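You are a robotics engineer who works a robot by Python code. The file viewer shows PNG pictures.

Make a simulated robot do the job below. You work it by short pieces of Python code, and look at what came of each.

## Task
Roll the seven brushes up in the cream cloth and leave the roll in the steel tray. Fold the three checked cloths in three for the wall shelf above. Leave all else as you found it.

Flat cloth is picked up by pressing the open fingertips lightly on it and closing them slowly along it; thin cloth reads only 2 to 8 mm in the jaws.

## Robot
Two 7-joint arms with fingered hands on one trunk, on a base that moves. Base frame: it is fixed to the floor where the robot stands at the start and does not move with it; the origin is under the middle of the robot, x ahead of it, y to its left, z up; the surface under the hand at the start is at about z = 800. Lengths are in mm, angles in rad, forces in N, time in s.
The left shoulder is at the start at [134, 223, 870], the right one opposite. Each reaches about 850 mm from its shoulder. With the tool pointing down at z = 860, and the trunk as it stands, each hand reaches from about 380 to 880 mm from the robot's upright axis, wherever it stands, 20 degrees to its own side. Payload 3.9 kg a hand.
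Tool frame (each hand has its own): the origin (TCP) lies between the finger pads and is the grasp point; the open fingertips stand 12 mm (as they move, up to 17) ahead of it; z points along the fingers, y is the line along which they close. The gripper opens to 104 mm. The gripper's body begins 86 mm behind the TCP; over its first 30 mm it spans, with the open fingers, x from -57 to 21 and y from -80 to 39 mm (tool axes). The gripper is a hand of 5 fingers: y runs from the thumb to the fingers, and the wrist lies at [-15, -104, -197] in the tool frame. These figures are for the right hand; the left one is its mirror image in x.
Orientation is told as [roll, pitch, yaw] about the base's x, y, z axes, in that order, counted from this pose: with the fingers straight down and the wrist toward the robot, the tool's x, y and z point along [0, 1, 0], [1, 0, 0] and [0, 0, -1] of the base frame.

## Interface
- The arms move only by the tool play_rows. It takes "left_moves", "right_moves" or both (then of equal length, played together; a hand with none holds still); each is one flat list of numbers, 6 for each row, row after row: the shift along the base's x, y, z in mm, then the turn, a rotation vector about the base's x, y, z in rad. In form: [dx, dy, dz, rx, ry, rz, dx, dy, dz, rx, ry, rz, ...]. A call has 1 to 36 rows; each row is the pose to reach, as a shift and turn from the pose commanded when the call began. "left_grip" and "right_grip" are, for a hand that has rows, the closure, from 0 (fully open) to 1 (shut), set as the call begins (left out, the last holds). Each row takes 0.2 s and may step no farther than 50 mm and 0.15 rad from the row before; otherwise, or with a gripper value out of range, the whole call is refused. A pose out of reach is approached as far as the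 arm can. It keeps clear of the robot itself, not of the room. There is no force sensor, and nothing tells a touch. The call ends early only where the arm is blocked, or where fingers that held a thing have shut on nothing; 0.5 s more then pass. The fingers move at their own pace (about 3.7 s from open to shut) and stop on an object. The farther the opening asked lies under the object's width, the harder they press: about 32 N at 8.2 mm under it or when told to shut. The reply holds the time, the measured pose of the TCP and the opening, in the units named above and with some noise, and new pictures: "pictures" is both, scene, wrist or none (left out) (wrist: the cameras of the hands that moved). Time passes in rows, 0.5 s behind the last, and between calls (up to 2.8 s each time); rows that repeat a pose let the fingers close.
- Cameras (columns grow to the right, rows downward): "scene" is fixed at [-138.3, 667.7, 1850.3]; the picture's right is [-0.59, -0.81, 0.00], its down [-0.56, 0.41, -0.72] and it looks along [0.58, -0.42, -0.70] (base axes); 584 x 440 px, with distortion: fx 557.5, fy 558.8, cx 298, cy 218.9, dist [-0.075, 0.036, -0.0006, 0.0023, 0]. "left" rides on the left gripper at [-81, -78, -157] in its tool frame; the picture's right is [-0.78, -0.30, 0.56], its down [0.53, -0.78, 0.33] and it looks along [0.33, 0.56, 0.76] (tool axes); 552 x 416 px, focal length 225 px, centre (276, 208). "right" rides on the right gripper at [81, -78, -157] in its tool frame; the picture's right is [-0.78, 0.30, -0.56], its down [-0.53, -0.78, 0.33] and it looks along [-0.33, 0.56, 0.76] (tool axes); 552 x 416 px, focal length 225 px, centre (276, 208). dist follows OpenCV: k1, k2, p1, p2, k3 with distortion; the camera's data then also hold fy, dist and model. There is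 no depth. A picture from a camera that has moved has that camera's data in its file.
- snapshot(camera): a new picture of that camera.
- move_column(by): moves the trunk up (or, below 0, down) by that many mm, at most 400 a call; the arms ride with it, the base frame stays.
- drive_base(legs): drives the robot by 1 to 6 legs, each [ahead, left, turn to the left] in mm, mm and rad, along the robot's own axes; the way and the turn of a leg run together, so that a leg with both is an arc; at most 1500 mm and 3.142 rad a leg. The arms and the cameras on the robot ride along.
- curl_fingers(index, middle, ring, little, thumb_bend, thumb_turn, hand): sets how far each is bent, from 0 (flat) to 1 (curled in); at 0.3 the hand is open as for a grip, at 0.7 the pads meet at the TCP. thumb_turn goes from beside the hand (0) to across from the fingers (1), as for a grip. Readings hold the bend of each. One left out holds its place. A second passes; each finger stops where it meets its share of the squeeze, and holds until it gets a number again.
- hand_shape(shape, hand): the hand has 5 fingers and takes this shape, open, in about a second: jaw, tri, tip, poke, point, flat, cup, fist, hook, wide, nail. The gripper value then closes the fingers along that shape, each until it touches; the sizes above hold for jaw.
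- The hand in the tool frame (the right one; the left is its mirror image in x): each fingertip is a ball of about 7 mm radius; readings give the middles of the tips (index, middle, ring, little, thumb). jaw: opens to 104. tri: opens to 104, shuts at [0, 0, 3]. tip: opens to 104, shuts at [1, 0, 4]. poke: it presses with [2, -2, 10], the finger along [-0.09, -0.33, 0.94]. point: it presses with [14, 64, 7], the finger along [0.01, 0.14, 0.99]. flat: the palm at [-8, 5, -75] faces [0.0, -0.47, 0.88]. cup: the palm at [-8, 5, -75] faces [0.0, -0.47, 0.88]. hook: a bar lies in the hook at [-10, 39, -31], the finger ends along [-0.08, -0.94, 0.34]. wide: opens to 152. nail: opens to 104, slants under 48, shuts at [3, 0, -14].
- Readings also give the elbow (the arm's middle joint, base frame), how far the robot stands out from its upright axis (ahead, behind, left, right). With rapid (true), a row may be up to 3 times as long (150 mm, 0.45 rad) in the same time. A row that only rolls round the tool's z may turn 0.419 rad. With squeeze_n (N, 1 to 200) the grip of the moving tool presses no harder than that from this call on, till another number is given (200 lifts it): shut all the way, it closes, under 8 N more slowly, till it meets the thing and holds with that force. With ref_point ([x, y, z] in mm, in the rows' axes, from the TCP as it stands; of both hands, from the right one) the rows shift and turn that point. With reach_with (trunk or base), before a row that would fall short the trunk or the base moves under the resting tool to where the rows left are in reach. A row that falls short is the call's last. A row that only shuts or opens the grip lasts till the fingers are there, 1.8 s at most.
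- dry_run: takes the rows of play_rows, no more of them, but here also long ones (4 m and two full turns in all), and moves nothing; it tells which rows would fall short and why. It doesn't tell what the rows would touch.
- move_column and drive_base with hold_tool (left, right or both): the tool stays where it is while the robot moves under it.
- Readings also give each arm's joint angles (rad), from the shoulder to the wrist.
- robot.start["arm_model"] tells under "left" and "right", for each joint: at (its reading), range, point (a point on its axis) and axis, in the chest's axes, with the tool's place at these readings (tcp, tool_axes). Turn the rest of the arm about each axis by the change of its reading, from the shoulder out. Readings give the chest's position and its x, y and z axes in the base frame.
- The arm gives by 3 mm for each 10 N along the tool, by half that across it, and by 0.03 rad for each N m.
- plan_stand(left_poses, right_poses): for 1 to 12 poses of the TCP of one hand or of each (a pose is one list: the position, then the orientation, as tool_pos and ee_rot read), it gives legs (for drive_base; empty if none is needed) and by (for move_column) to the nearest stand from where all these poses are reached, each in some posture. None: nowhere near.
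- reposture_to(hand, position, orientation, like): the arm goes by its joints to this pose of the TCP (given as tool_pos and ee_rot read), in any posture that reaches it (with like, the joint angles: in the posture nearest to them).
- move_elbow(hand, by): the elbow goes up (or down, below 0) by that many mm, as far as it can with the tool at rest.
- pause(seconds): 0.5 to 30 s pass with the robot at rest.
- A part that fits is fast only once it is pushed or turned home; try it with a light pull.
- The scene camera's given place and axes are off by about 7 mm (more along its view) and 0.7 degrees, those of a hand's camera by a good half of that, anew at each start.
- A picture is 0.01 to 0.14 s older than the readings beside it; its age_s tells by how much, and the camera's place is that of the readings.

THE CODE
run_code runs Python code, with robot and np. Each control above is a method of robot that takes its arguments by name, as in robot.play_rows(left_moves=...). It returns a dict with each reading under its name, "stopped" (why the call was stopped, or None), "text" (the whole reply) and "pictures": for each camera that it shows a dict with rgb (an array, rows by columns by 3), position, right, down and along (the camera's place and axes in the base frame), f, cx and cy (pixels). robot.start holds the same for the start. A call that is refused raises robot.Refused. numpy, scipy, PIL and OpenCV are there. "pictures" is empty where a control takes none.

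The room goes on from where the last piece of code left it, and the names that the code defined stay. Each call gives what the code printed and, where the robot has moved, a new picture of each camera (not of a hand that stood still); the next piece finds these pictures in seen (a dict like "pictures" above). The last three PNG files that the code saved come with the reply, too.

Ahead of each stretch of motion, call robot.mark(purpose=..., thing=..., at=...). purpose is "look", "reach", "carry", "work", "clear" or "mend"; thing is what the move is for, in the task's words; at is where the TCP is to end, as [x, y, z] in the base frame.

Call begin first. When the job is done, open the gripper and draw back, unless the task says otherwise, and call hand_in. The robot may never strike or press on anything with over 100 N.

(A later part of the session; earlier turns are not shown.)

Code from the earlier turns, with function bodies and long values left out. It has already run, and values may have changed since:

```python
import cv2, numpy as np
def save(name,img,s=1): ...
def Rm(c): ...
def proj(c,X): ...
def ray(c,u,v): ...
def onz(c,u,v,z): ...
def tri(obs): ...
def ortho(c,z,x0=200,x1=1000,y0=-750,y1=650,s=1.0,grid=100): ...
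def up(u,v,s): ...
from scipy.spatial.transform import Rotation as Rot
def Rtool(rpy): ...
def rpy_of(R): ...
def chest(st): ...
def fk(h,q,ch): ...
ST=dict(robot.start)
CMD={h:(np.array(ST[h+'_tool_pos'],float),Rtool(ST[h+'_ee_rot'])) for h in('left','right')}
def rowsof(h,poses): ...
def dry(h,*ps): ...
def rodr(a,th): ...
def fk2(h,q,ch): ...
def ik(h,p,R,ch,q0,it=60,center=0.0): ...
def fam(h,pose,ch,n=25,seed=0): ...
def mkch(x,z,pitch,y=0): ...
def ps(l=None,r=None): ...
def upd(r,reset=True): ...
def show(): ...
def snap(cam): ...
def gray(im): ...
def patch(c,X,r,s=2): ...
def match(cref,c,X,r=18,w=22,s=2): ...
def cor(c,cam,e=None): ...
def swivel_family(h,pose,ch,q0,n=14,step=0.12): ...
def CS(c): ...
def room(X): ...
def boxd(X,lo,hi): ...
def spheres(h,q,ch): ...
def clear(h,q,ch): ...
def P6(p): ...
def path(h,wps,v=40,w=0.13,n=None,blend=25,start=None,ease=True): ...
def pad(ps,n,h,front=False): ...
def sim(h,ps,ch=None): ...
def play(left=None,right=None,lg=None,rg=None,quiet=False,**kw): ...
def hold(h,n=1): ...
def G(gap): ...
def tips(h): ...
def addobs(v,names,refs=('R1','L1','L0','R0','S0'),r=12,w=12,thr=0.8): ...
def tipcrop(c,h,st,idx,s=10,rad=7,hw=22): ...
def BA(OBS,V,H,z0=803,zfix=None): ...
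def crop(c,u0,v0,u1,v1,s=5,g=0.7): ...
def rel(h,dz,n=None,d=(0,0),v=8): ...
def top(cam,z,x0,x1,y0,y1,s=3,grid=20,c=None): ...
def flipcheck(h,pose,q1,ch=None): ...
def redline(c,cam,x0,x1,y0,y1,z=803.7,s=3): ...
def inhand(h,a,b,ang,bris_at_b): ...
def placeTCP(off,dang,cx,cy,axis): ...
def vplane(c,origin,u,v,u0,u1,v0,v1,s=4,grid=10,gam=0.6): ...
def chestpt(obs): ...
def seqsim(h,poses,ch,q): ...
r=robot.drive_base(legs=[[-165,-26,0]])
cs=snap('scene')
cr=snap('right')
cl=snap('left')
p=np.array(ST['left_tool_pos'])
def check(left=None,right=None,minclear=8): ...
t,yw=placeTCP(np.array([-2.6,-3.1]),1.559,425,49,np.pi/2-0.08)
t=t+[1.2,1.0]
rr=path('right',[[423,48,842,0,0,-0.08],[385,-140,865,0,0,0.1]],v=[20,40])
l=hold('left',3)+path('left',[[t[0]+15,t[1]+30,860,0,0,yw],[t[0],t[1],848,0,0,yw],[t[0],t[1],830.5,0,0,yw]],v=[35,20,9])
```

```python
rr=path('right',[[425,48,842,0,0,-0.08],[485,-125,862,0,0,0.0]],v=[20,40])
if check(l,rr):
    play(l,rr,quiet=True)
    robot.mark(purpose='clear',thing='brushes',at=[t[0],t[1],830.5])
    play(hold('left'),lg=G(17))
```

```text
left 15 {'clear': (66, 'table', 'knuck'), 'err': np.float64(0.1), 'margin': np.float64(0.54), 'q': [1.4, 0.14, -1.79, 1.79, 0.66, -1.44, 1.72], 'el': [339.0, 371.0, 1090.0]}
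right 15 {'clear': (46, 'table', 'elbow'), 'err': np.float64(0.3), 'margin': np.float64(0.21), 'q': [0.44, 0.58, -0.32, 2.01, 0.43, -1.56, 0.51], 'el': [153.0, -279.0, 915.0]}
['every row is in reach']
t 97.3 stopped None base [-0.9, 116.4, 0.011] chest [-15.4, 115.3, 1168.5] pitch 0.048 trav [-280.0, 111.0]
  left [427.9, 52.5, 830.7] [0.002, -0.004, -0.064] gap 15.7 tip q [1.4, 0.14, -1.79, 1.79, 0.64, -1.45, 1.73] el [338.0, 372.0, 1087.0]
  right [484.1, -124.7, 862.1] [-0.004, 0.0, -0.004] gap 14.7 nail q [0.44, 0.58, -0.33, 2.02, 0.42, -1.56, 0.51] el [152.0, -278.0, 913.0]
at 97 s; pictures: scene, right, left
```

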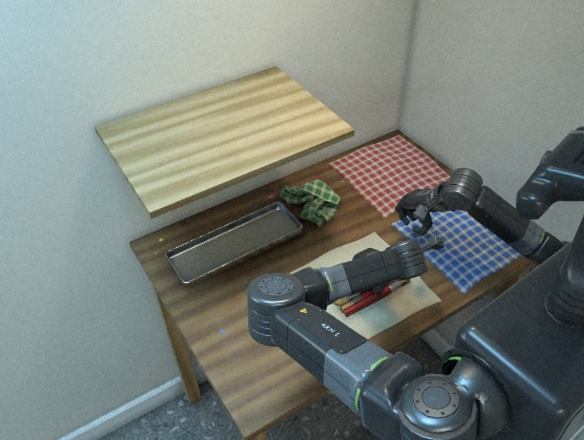

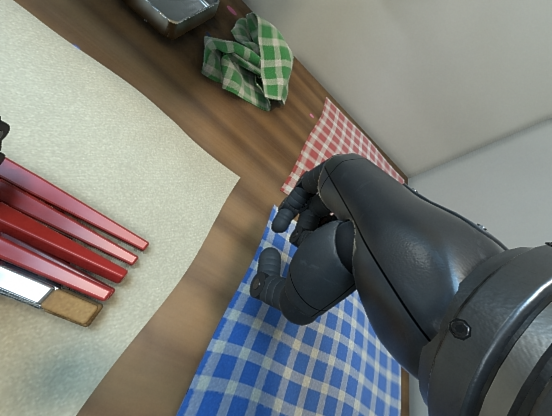

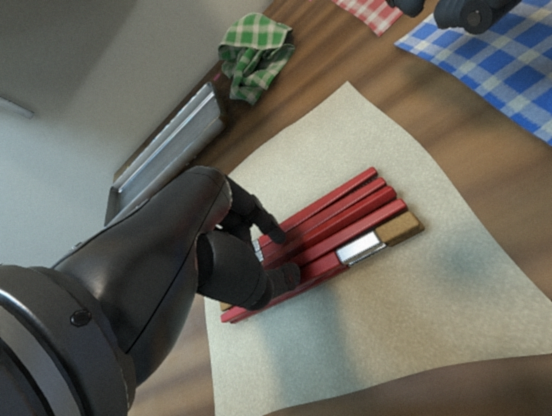

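```python
robot.mark(purpose='reach',thing='cream cloth',at=[354,148,835])
play(path('left',[[428,55,850,0,0,-0.07],[410,110,872,0,0,-0.12]],v=[14,28]),quiet=True)
for h in('left','right'):
    r=robot.hand_shape(shape='jaw',hand=h);upd(r,reset=False)
OL=[-0.07,-0.03,-0.24];OR=[0.07,-0.03,0.10]
l=path('left',[[365,148,865]+OL,[354,148,838]+OL],n=13);rr=path('right',[[400,-50,865]+OR,[340,-30,838]+OR],n=13)
if check(l,rr): play(l,rr,lg=G(33),rg=G(33))
for h in('left','right'): print(tips(h).round(1).tolist())
```

```text
left 13 {'clear': (72, 'table', 'knuck'), 'err': np.float64(0.3), 'margin': np.float64(0.23), 'q': [1.38, 0.55, -1.86, 2.28, 0.45, -1.36, 1.71], 'el': [300.0, 495.0, 1092.0]}
right 13 {'clear': (62, 'side', 'elbow'), 'err': np.float64(0.4), 'margin': np.float64(0.05), 'q': [0.1, 0.54, -0.48, 2.46, 0.19, -1.6, 0.69], 'el': [61.0, -268.0, 879.0]}
['every row is in reach']
t 104.5 stopped None base [-0.9, 116.4, 0.011] chest [-16.7, 116.3, 1169.4] pitch 0.046 trav [-280.0, 111.0]
  left [352.9, 148.3, 838.8] [-0.068, -0.03, -0.236] gap 32.6 jaw q [1.37, 0.54, -1.86, 2.27, 0.44, -1.37, 1.71] el [300.0, 495.0, 1088.0]
  right [339.3, -29.7, 838.0] [0.07, -0.026, 0.103] gap 31.4 jaw q [0.09, 0.54, -0.48, 2.45, 0.19, -1.58, 0.68] el [57.0, -267.0, 880.0]
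[[373.8, 136.6, 836.1], [378.5, 153.3, 835.5], [382.1, 168.7, 838.0], [387.6, 185.1, 848.5], [329.3, 153.7, 835.0]]
[[360.8, -22.0, 835.1], [363.9, -38.2, 833.8], [365.8, -53.8, 837.1], [369.6, -70.1, 847.9], [316.4, -31.6, 834.1]]
at 104 s; pictures: scene, right, left
```

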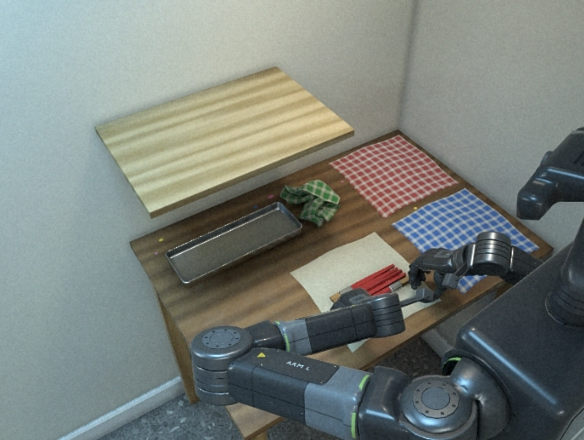

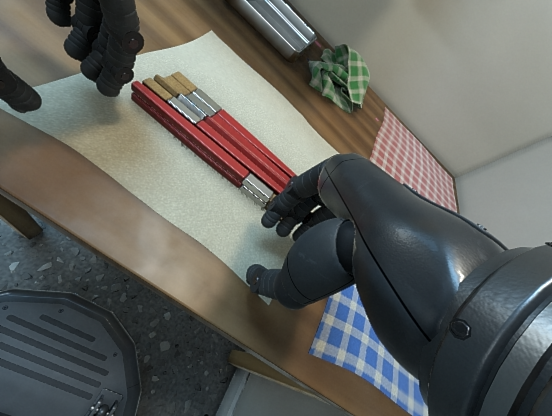

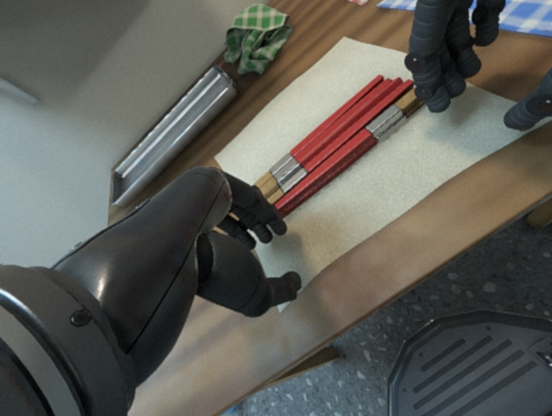

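```python
def marks(im,pts,x1,y1,s,col=(255,0,255),r=7):
    for p in pts: cv2.circle(im,(int((y1-p[1])*s),int((x1-p[0])*s)),int(r*s),col,1)
    return im
def topm(cam,z,x0,x1,y0,y1,s=3,grid=20,c=None,hs=('left','right')):
    im=top(cam,z,x0,x1,y0,y1,s,grid,c)
    for h in hs: marks(im,tips(h),x1,y1,s)
    return im
save('t.png',np.vstack([topm('right',802,280,480,-100,220,3),topm('left',802,280,480,-100,220,3)]))
```

```text
at 104 s; pictures: t.png
```

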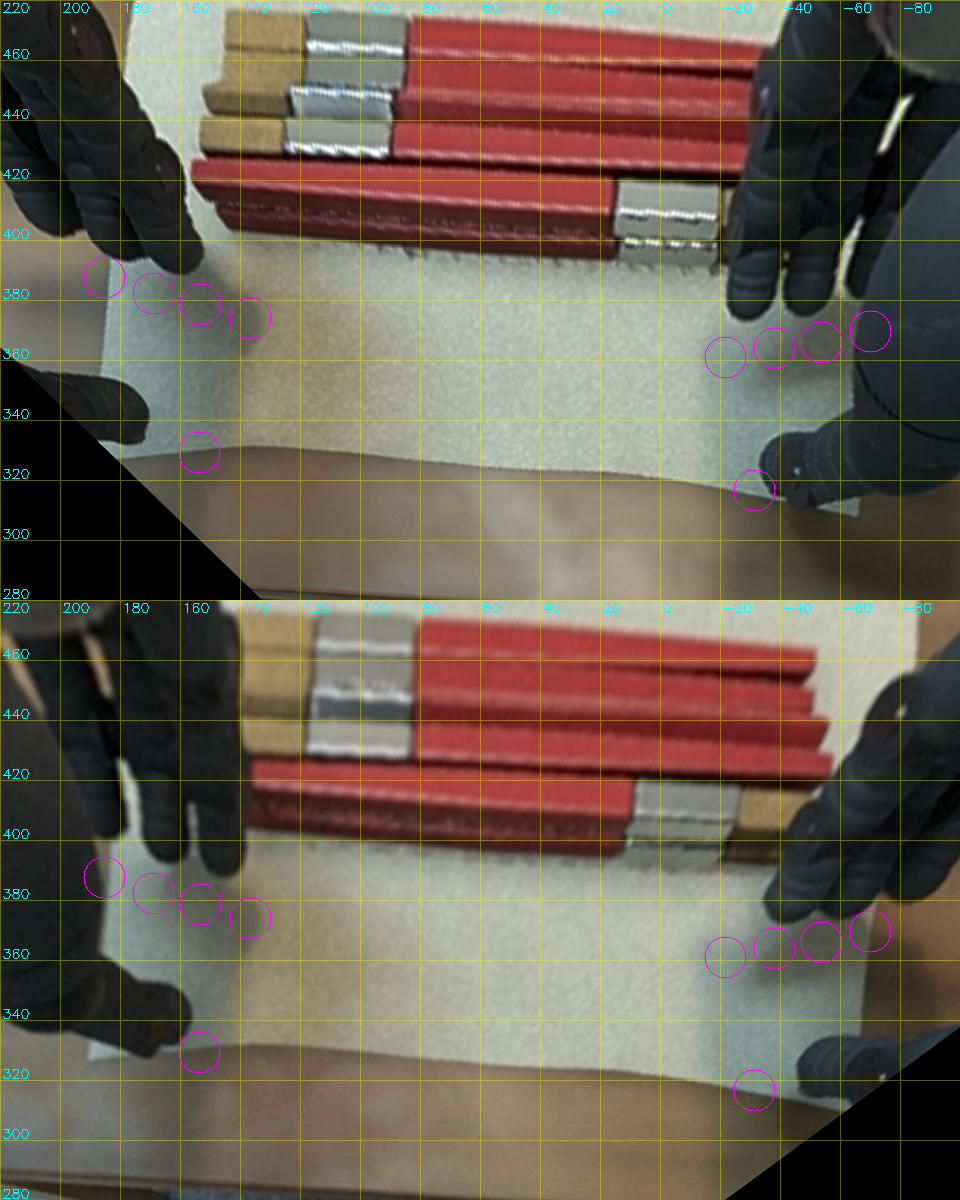

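```python
robot.mark(purpose='reach',thing='cream cloth',at=[358.5,148,810.3])
l=path('left',[[358.5,148,820]+OL,[358.5,148,810.3]+OL],v=[12,6]);rr=path('right',[[343.5,-30,820]+OR,[343.5,-30,811]+OR],v=[12,6])
play(l,rr)
for h in('left','right'): print(tips(h).round(1).tolist())
robot.mark(purpose='work',thing='cream cloth',at=[358.5,148,810.3])
play(hold('left',2),hold('right',2),lg=1,rg=1,squeeze_n=7)
play(hold('left',3),hold('right',3)) if max(ST['left_finger_gap'],ST['right_finger_gap'])>10 else None
for h in('left','right'): print(tips(h).round(1).tolist())
```

```text
t 105.8 stopped None base [-0.9, 116.4, 0.011] chest [-17.7, 116.5, 1170.2] pitch 0.045 trav [-280.0, 111.0]
  left [357.8, 147.9, 813.1] [-0.068, -0.031, -0.236] gap 32.6 jaw q [1.33, 0.53, -1.9, 2.21, 0.38, -1.32, 1.72] el [297.0, 493.0, 1076.0]
  right [342.8, -29.8, 812.8] [0.07, -0.026, 0.103] gap 31.7 jaw q [0.04, 0.55, -0.49, 2.39, 0.15, -1.48, 0.68] el [44.0, -268.0, 880.0]
[[378.7, 136.2, 810.4], [383.4, 152.9, 809.8], [387.0, 168.3, 812.3], [392.5, 184.7, 822.8], [334.2, 153.3, 809.3]]
[[364.3, -22.1, 809.9], [367.4, -38.3, 808.6], [369.3, -53.9, 811.9], [373.1, -70.2, 822.7], [319.9, -31.7, 808.9]]
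t 108.2 stopped None base [-0.9, 116.4, 0.011] chest [-17.5, 116.5, 1170.1] pitch 0.045 trav [-280.0, 111.0]
  left [358.3, 146.9, 813.4] [-0.068, -0.033, -0.236] gap 0.0 jaw q [1.33, 0.53, -1.9, 2.21, 0.38, -1.32, 1.72] el [297.0, 492.0, 1076.0]
  right [343.3, -29.2, 812.9] [0.07, -0.03, 0.103] gap 0.0 jaw q [0.04, 0.55, -0.49, 2.39, 0.15, -1.48, 0.68] el [44.0, -268.0, 880.0]
[[360.1, 138.8, 810.4], [361.2, 157.2, 808.7], [364.7, 174.1, 811.0], [369.8, 188.8, 822.8], [354.5, 148.2, 809.1]]
[[345.9, -23.1, 809.4], [345.9, -39.9, 808.6], [346.0, -57.3, 809.8], [349.2, -72.2, 822.3], [335.0, -29.3, 808.6]]
at 108 s; pictures: scene, right, left
```

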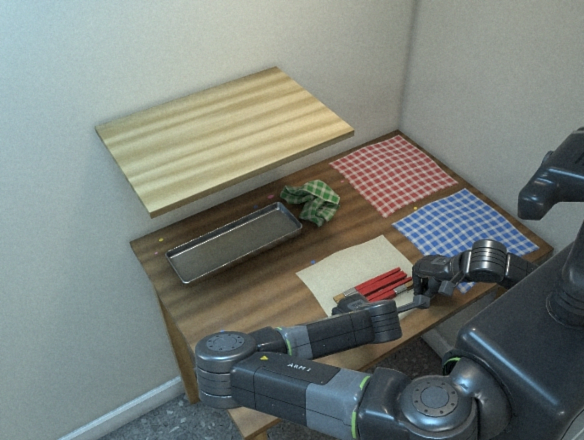

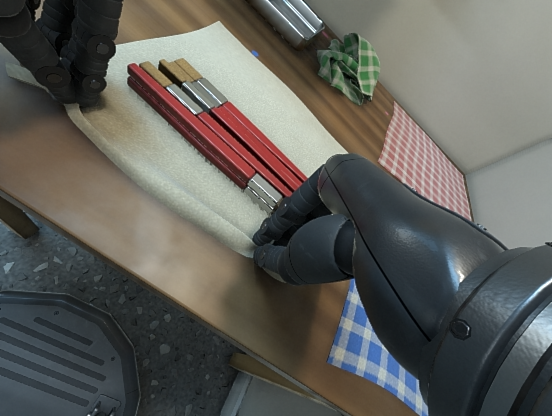

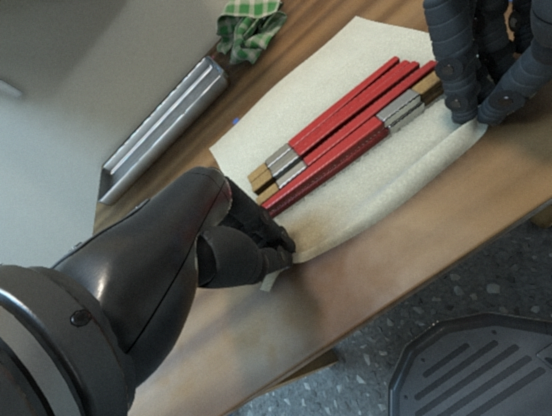

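```python
save('t.png',np.hstack([crop(seen['right'],0,20,330,300,2.2),crop(seen['left'],220,40,550,320,2.2)]))
save('t2.png',np.vstack([topm('right',803,280,600,-100,220,2),topm('left',803,280,600,-100,220,2)]))
```

```text
at 108 s; pictures: t.png, t2.png
```

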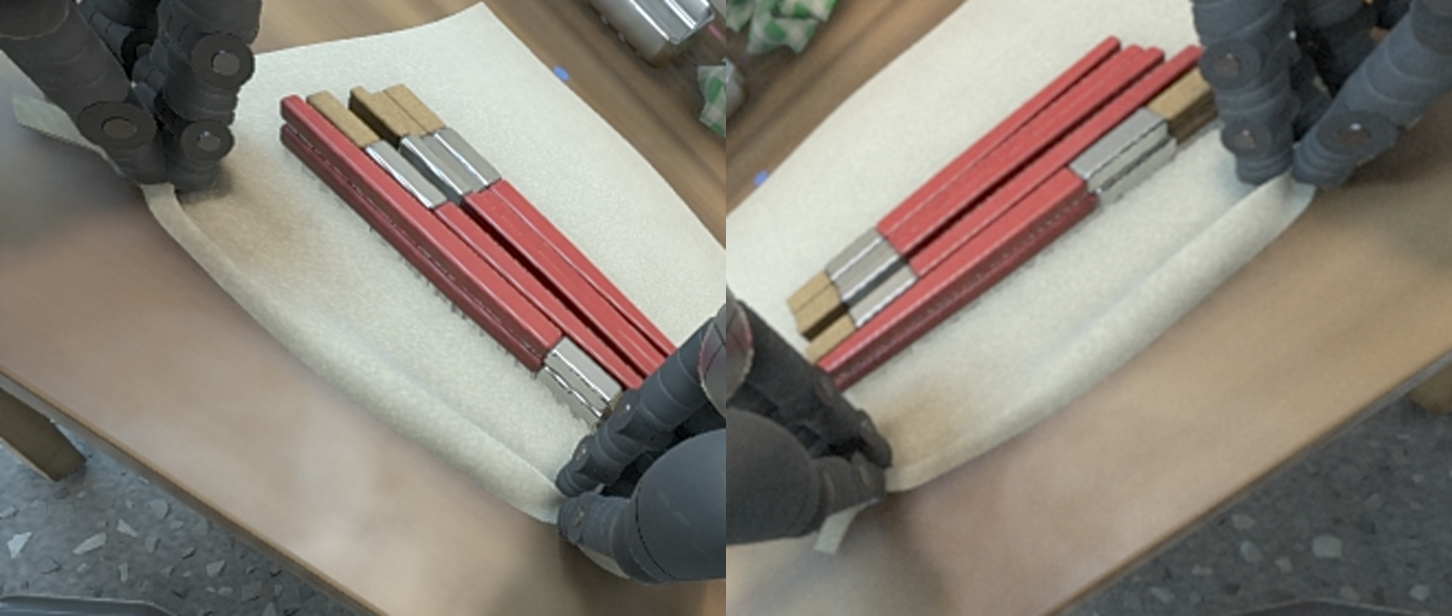

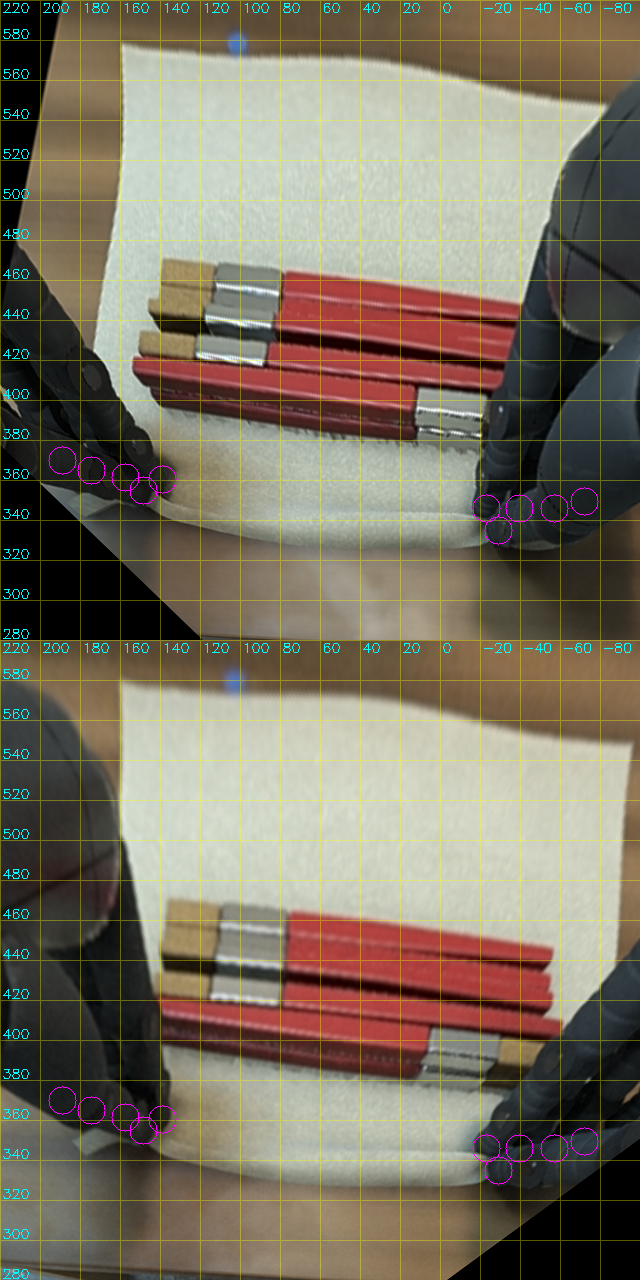

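```python
AX=np.array([np.cos(-0.11),np.sin(-0.11),0]);UP=np.array([0,0,1.])
FL0,FR0=CMD['left'],CMD['right']
def arc(h,base,offs,v=14,**k):
    return path(h,[(base[0]+AX*a+UP*b,Rot.from_rotvec(np.cross(UP,AX)*(c[0] if c else 0)).as_matrix()@base[1]) for a,b,*c in offs],v=v,**k)
robot.mark(purpose='work',thing='cream cloth',at=(FL0[0]+AX*45+UP*46).tolist())
offs=[(3,12),(22,32),(45,46)]
l=arc('left',FL0,offs,v=11);rr=arc('right',FR0,offs,v=11)
play(l,rr)
```

```text
t 110.4 stopped None base [-0.9, 116.4, 0.011] chest [-16.1, 116.3, 1168.9] pitch 0.047 trav [-280.0, 111.0]
  left [402.6, 142.7, 857.1] [-0.068, -0.03, -0.236] gap 0.0 jaw q [1.46, 0.53, -1.82, 2.15, 0.57, -1.27, 1.62] el [307.0, 492.0, 1111.0]
  right [388.1, -34.8, 856.8] [0.07, -0.026, 0.103] gap 0.0 jaw q [0.26, 0.52, -0.44, 2.34, 0.3, -1.62, 0.64] el [105.0, -260.0, 885.0]
at 110 s; pictures: scene, right, left
```

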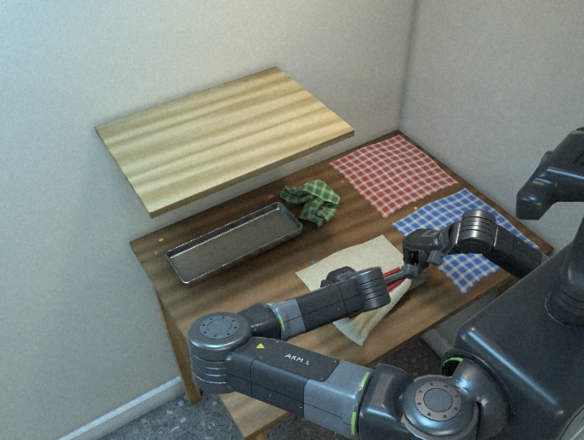

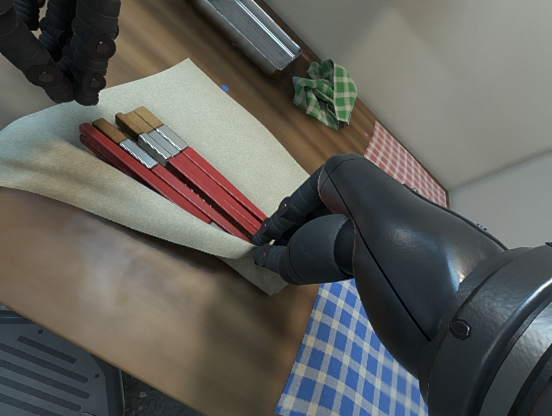

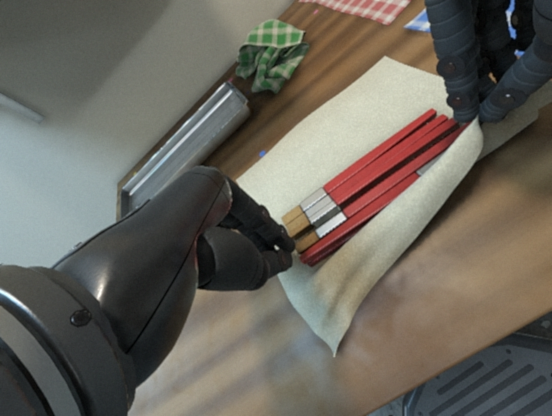

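```python
cs,cl,cr=cor(seen['scene'],'scene'),cor(seen['left'],'left'),cor(seen['right'],'right')
save('t.png',np.hstack([crop(seen['right'],0,30,330,330,2.2),crop(seen['left'],220,60,550,360,2.2)]))
save('t2.png',crop(seen['scene'],280,210,460,370,6))
print(tri([(cs,359,346),(cl,335,356)]))
save('t3.png',np.hstack([topm('right',803,280,600,-100,220,2),topm('left',803,280,600,-100,220,2)]))
```

```text
(array([328.020855  , 168.40134201, 799.78015533]), [[0.7, 0.4], [-1.8, -1.3]])
at 110 s; pictures: t.png, t2.png, t3.png
```

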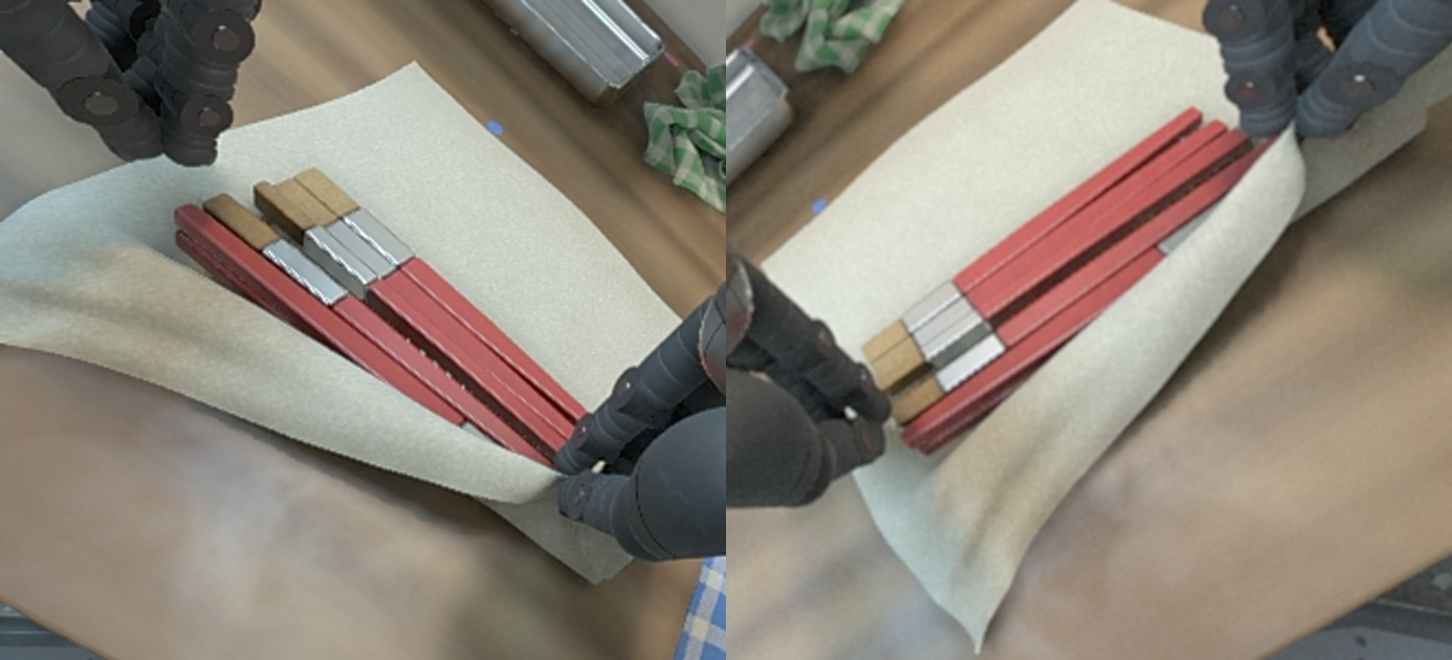

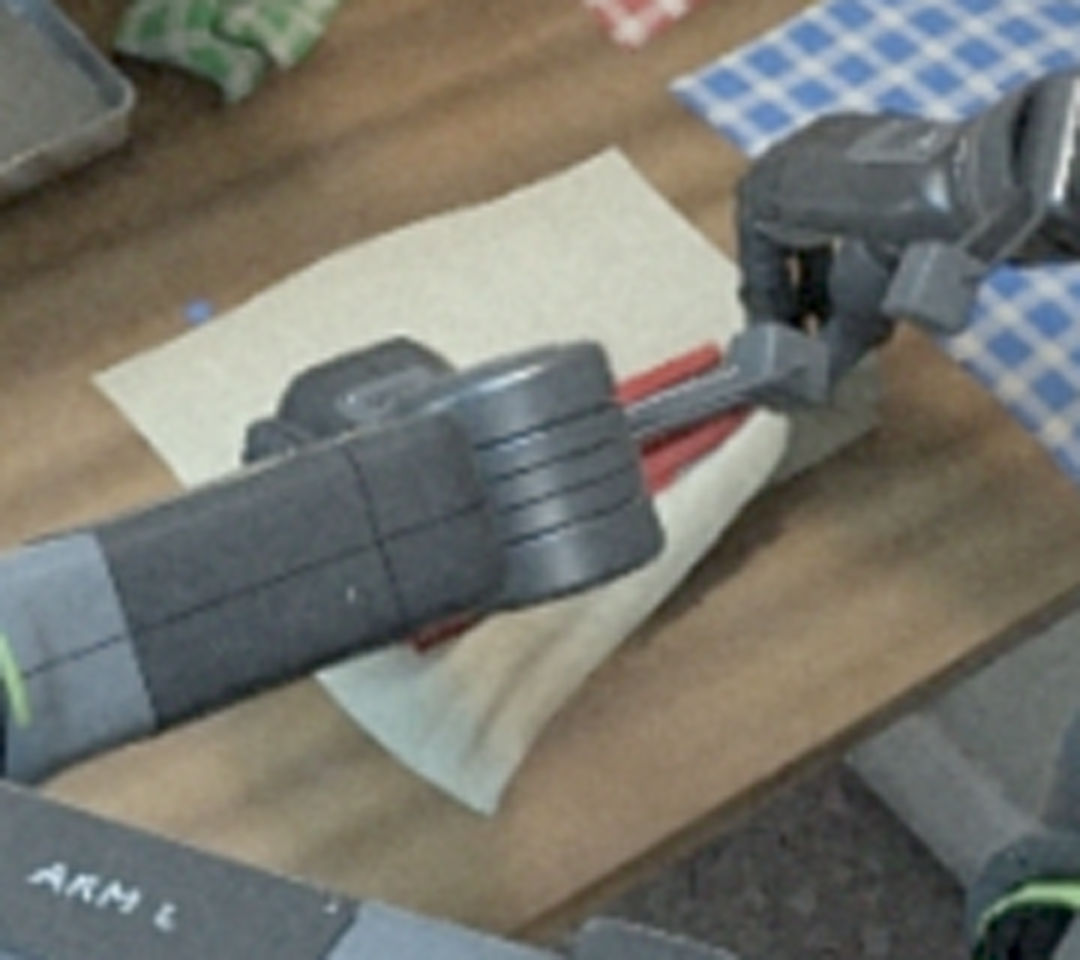

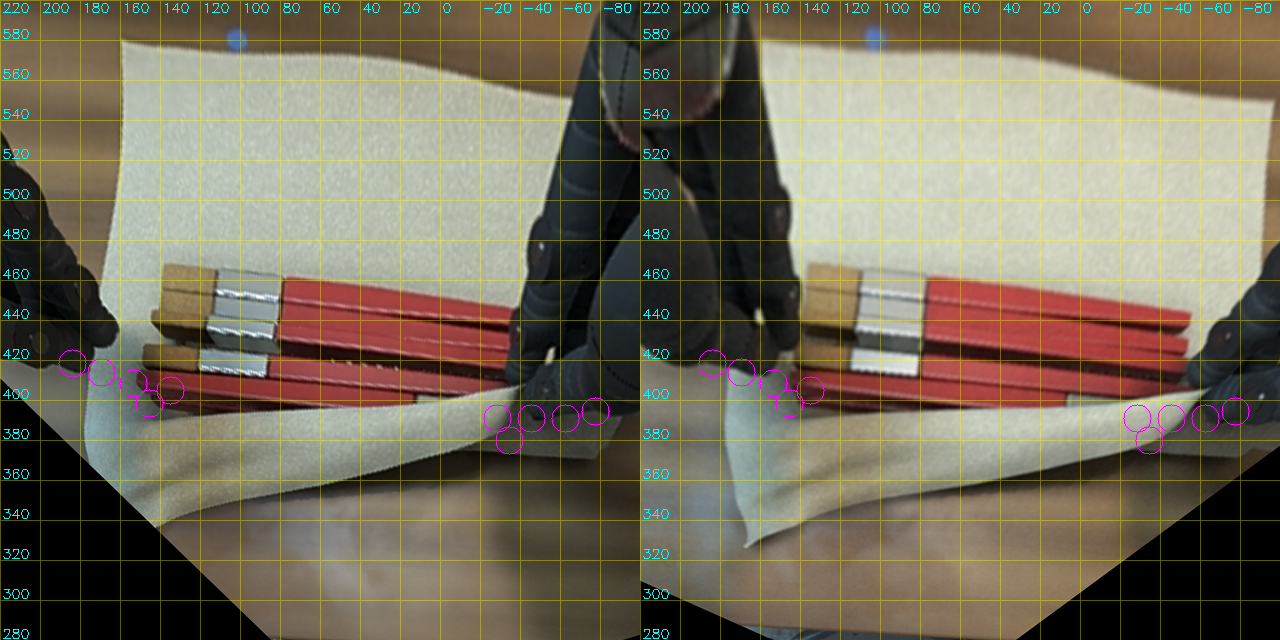

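```python
def curve3d(ca,pa,cb,pb):
    pb=np.array(pb,float);t=np.linspace(0,len(pb)-1,200);pbi=np.stack([np.interp(t,np.arange(len(pb)),pb[:,i]) for i in range(2)],1);out=[]
    for u,v in pa:
        best=min((tri([(ca,u,v),(cb,a,b)]) for a,b in pbi[::2]),key=lambda r:np.abs(r[1]).sum());out.append((best[0].round(1),np.abs(best[1]).sum().round(1)))
    return out
# edge points read from the enlarged crops
eL=[(220+(u-726)/2.2,60+v/2.2) for u,v in [(985,635),(1010,580),(1040,520),(1100,455),(1160,390),(1220,320),(1270,255)]]
eS=[(280+u/6,210+v/6) for u,v in [(493,815),(520,760),(550,705),(620,645),(700,565),(760,495),(788,440)]]
eR=[(u/2.2,30+v/2.2) for u,v in [(0,343),(70,352),(150,383),(280,436),(400,476),(500,502),(545,492)]]
for r in curve3d(cl,eL,cs,eS): print(r)
for r in curve3d(cl,eL,cr,eR): print(r)
```

```text
(array([324. , 145.7, 852.3]), np.float64(1.4))
(array([333.5, 134.4, 833.5]), np.float64(1.6))
(array([348.3, 118.2, 799.9]), np.float64(1.0))
(array([354.8,  84.1, 794.8]), np.float64(0.4))
(array([358.5,  50.6, 799.6]), np.float64(0.1))
(array([362.2,  19.1, 808.5]), np.float64(0.5))
(array([367.3,  -7.8, 813.8]), np.float64(0.9))
(array([340.4, 177.7, 745.3]), np.float64(20.9))
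(array([339.2, 142.7, 796.7]), np.float64(0.0))
(array([351.4, 120.1, 784.8]), np.float64(0.1))
(array([354.4,  84. , 795.5]), np.float64(0.4))
(array([356.5,  52.4, 808.5]), np.float64(0.1))
(array([357.4,  26. , 826.9]), np.float64(0.9))
(array([361.8,   2.7, 834.1]), np.float64(0.6))
at 110 s; pictures: none, as the robot has not moved
```

```python
robot.mark(purpose='mend',thing='cream cloth',at=[359,127,811])
OL2=[-0.07,-0.03,-0.19]
l=path('left',[[368,130,850]+OL2,[359,127,832]+OL2,[359,127,811]+OL2],v=[7,10,7])
if check(l):
    play(l,lg=G(40),quiet=True);print(tips('left').round(1).tolist())
    c1=snap('left');c2=snap('right')
    play(hold('left',2),lg=1,squeeze_n=7);print(tips('left').round(1).tolist())
    save('t.png',np.hstack([crop(c2,0,30,330,330,2.2),crop(c1,220,60,550,360,2.2)]))
```

```text
left 13 {'clear': (45, 'table', 'knuck'), 'err': np.float64(0.2), 'margin': np.float64(0.29), 'q': [1.33, 0.45, -1.89, 2.18, 0.41, -1.39, 1.78], 'el': [309.0, 466.0, 1073.0]}
['every row is in reach']
[[384.7, 114.7, 815.0], [387.2, 131.5, 814.7], [391.3, 148.3, 815.1], [396.2, 163.5, 827.4], [331.6, 130.9, 812.4]]
t 115.7 stopped None base [-0.9, 116.4, 0.011] chest [-16.9, 115.9, 1170.1] pitch 0.046 trav [-280.0, 111.0]
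  left [358.7, 125.4, 813.3] [-0.073, -0.037, -0.189] gap 0.0 jaw q [1.31, 0.44, -1.88, 2.17, 0.39, -1.4, 1.78] el [308.0, 466.9, 1068.0]
  right [387.6, -35.1, 856.7] [0.07, -0.026, 0.103] gap 0.0 jaw q [0.25, 0.52, -0.44, 2.34, 0.3, -1.61, 0.64] el [104.0, -260.0, 886.0]
[[361.4, 118.2, 809.7], [363.5, 135.5, 808.4], [363.2, 153.4, 809.5], [367.9, 167.8, 822.0], [351.7, 126.5, 809.2]]
at 116 s; pictures: scene, left, t.png
```

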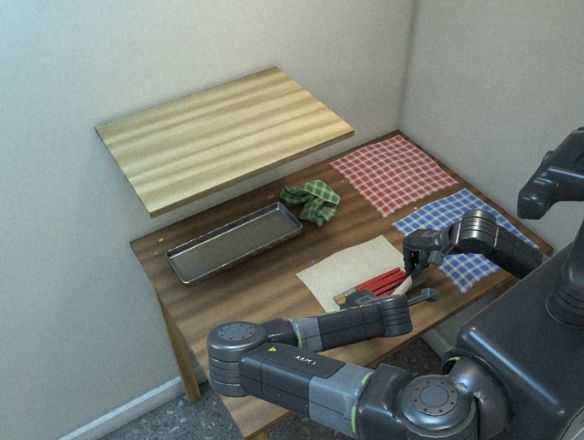

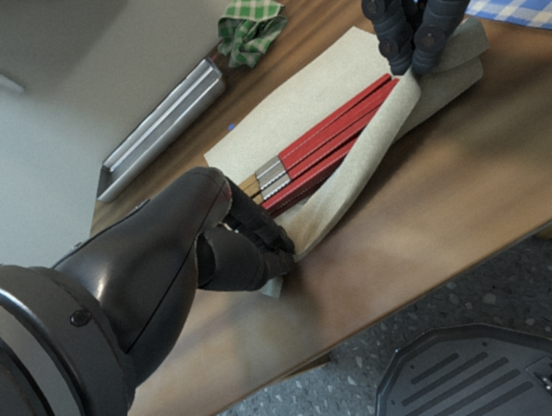

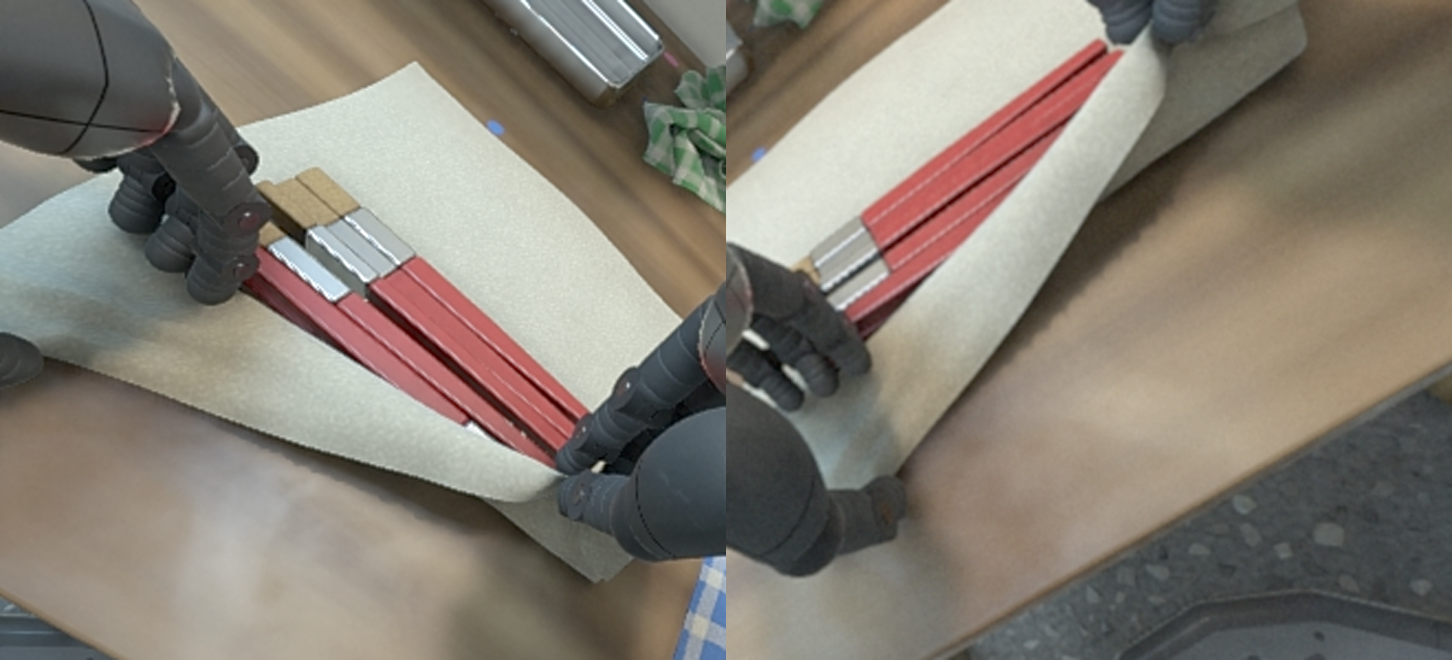

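```python
c2=snap('right');c1=seen['left']
save('t.png',np.hstack([crop(c2,0,30,330,330,2.2),crop(c1,220,20,550,320,2.2)]))
save('t3.png',np.hstack([topm('right',803,280,600,-100,220,2,c=c2),topm('left',803,280,600,-100,220,2)]))
```

```text
at 116 s; pictures: t.png, t3.png
```

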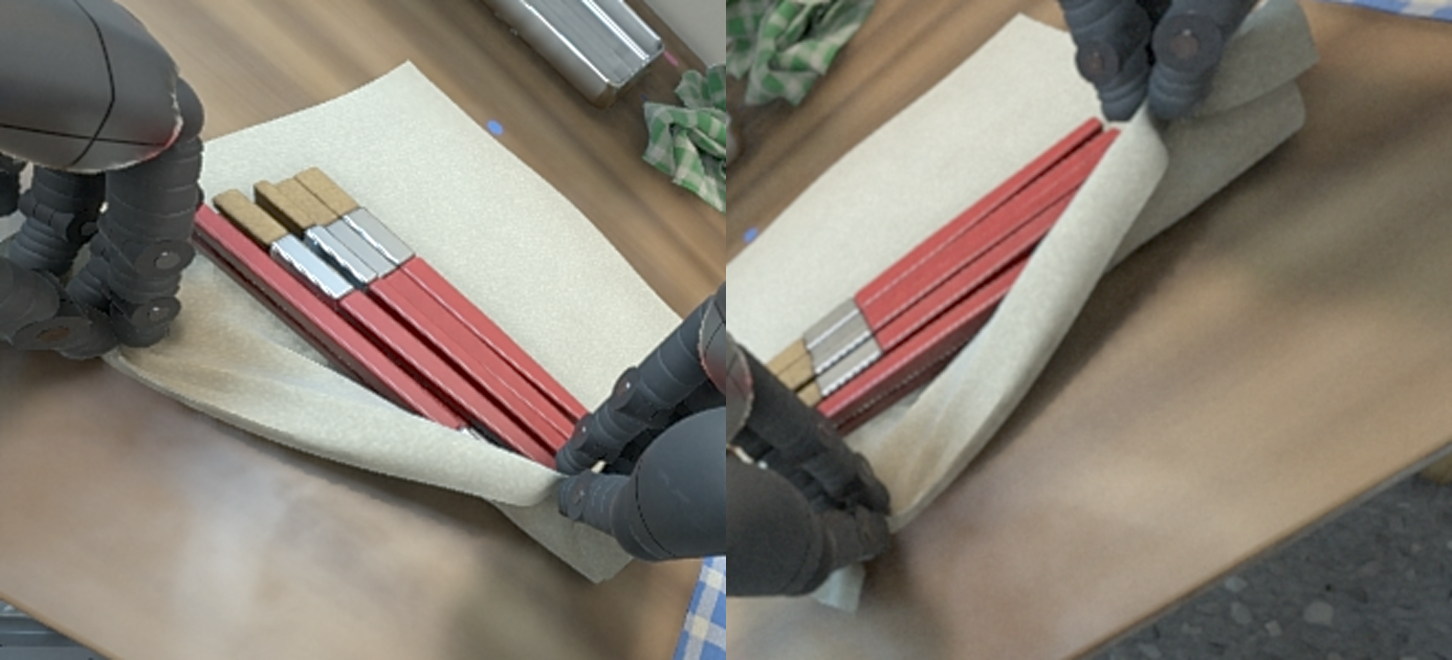

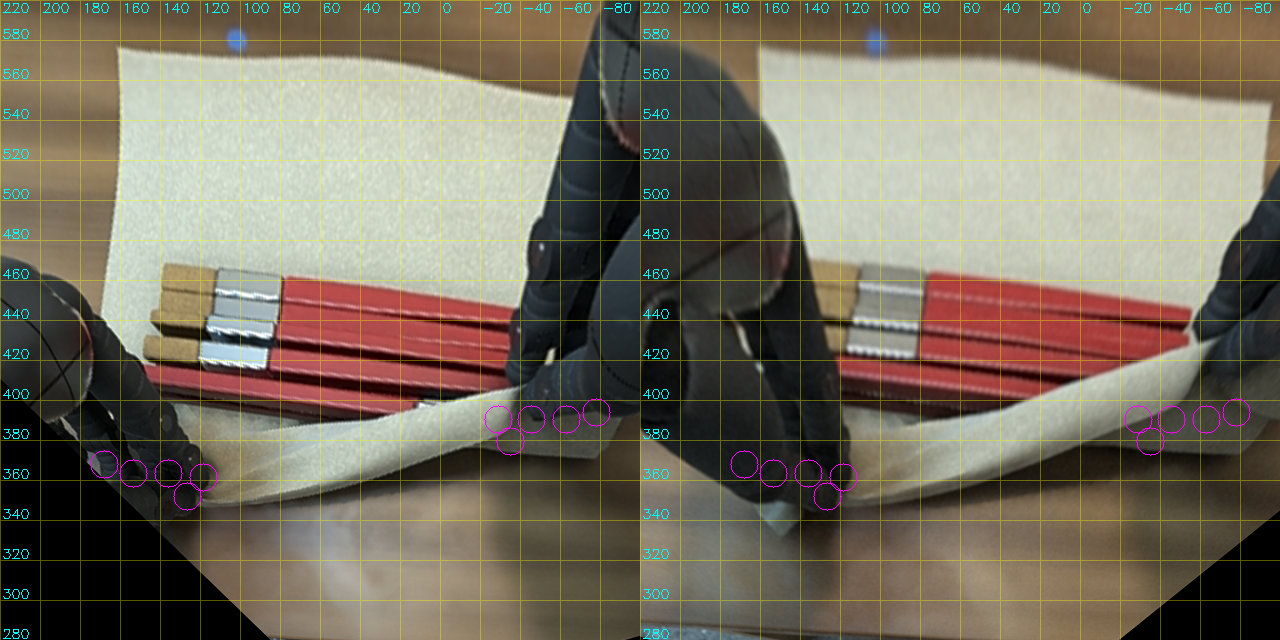

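```python
FL1=CMD['left']
robot.mark(purpose='work',thing='cream cloth',at=(FL1[0]+AX*20+UP*32).tolist())
play(arc('left',FL1,[(3,14),(20,32)],v=9),squeeze_n=15)
c2=snap('right');c1=snap('left')
save('t.png',np.hstack([crop(c2,0,30,330,330,2.2),crop(c1,220,20,550,320,2.2)]))
```

```text
t 117.2 stopped None base [-0.9, 116.4, 0.011] chest [-16.1, 116.1, 1169.0] pitch 0.047 trav [-280.0, 111.0]
  left [378.8, 124.5, 843.3] [-0.07, -0.033, -0.188] gap 0.0 jaw q [1.4, 0.45, -1.83, 2.17, 0.5, -1.38, 1.73] el [314.0, 469.0, 1092.0]
  right [388.0, -35.0, 856.7] [0.07, -0.026, 0.103] gap 0.0 jaw q [0.25, 0.52, -0.44, 2.34, 0.3, -1.62, 0.64] el [105.0, -260.0, 885.0]
at 117 s; pictures: scene, left, t.png
```

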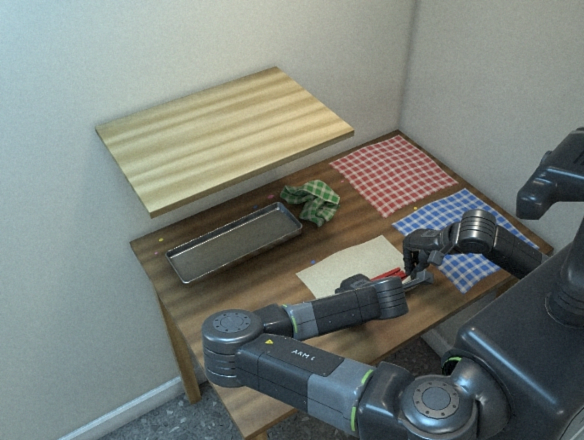

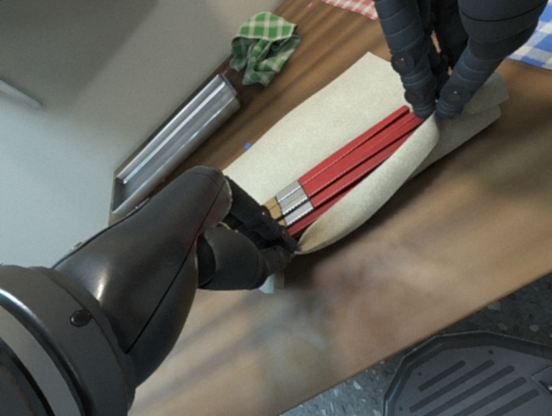

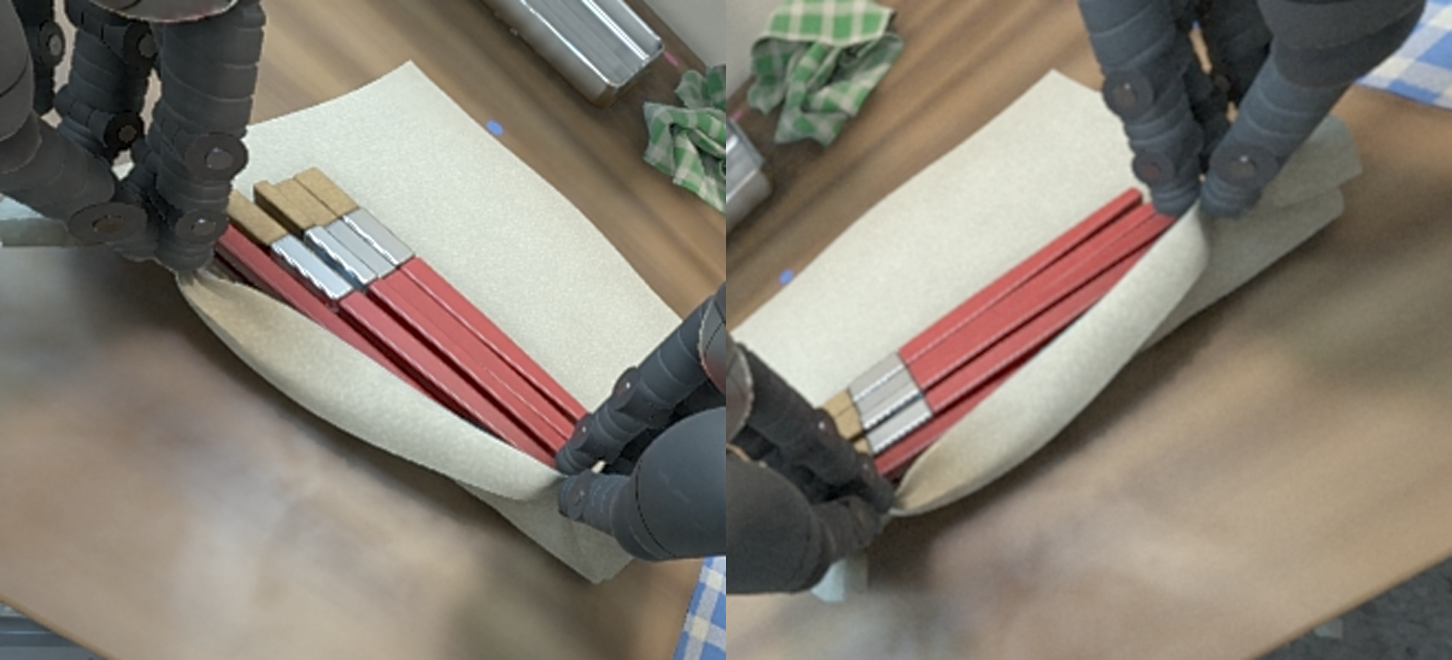

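```python
BL=(np.array([393.,124,0]),CMD['left'][1]);BR=(np.array([375.,-34,0]),CMD['right'][1])
robot.mark(purpose='work',thing='cream cloth',at=(BL[0]+AX*55+UP*882).tolist())
l=arc('left',BL,[(10,860),(35,876),(55,882)],n=10);rr=arc('right',BR,[(18,860),(36,872),(55,877)],n=10)
if check(l,rr): play(l,rr,squeeze_n=15)
```

```text
left 10 {'clear': (80, 'table', 'knuck'), 'err': np.float64(0.3), 'margin': np.float64(0.35), 'q': [1.51, 0.44, -1.75, 1.99, 0.71, -1.26, 1.56], 'el': [321.0, 464.0, 1127.0]}
right 10 {'clear': (73, 'table', 'elbow'), 'err': np.float64(0.1), 'margin': np.float64(0.17), 'q': [0.4, 0.49, -0.42, 2.23, 0.37, -1.66, 0.6], 'el': [145.0, -251.0, 894.0]}
['every row is in reach']
t 120.4 stopped None base [-0.9, 116.4, 0.011] chest [-15.7, 116.1, 1169.0] pitch 0.047 trav [-280.0, 111.0]
  left [446.5, 117.9, 881.8] [-0.072, -0.033, -0.188] gap 0.0 jaw q [1.5, 0.44, -1.75, 1.99, 0.69, -1.27, 1.57] el [321.0, 465.0, 1123.0]
  right [428.7, -40.0, 877.0] [0.07, -0.026, 0.101] gap 0.0 jaw q [0.39, 0.49, -0.42, 2.24, 0.38, -1.65, 0.6] el [142.0, -252.0, 894.0]
at 120 s; pictures: scene, right, left
```

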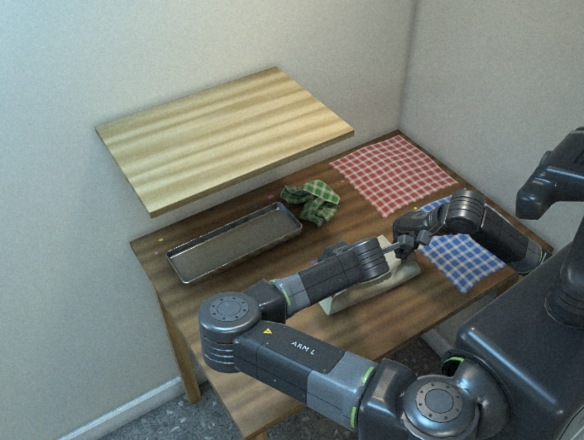

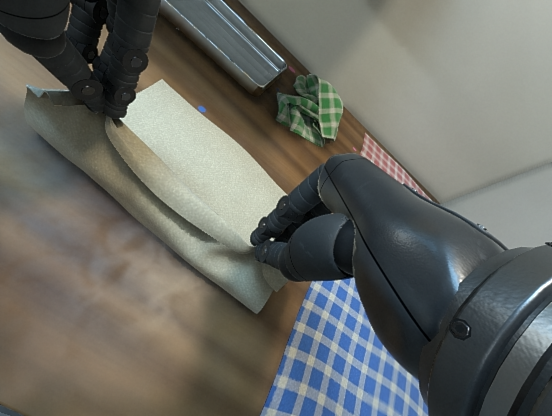

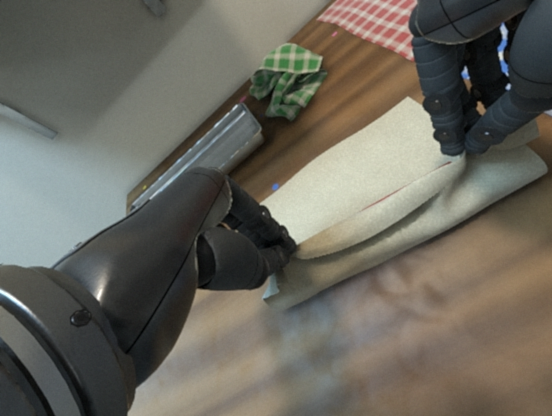

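```python
save('t.png',np.hstack([crop(seen['right'],0,30,330,330,2.2),crop(seen['left'],220,50,550,350,2.2)]))
save('t3.png',np.hstack([topm('right',803,320,620,-120,220,2),topm('left',803,320,620,-120,220,2)]))
save('t2.png',crop(seen['scene'],280,200,460,340,6))
```

```text
at 120 s; pictures: t.png, t3.png, t2.png
```

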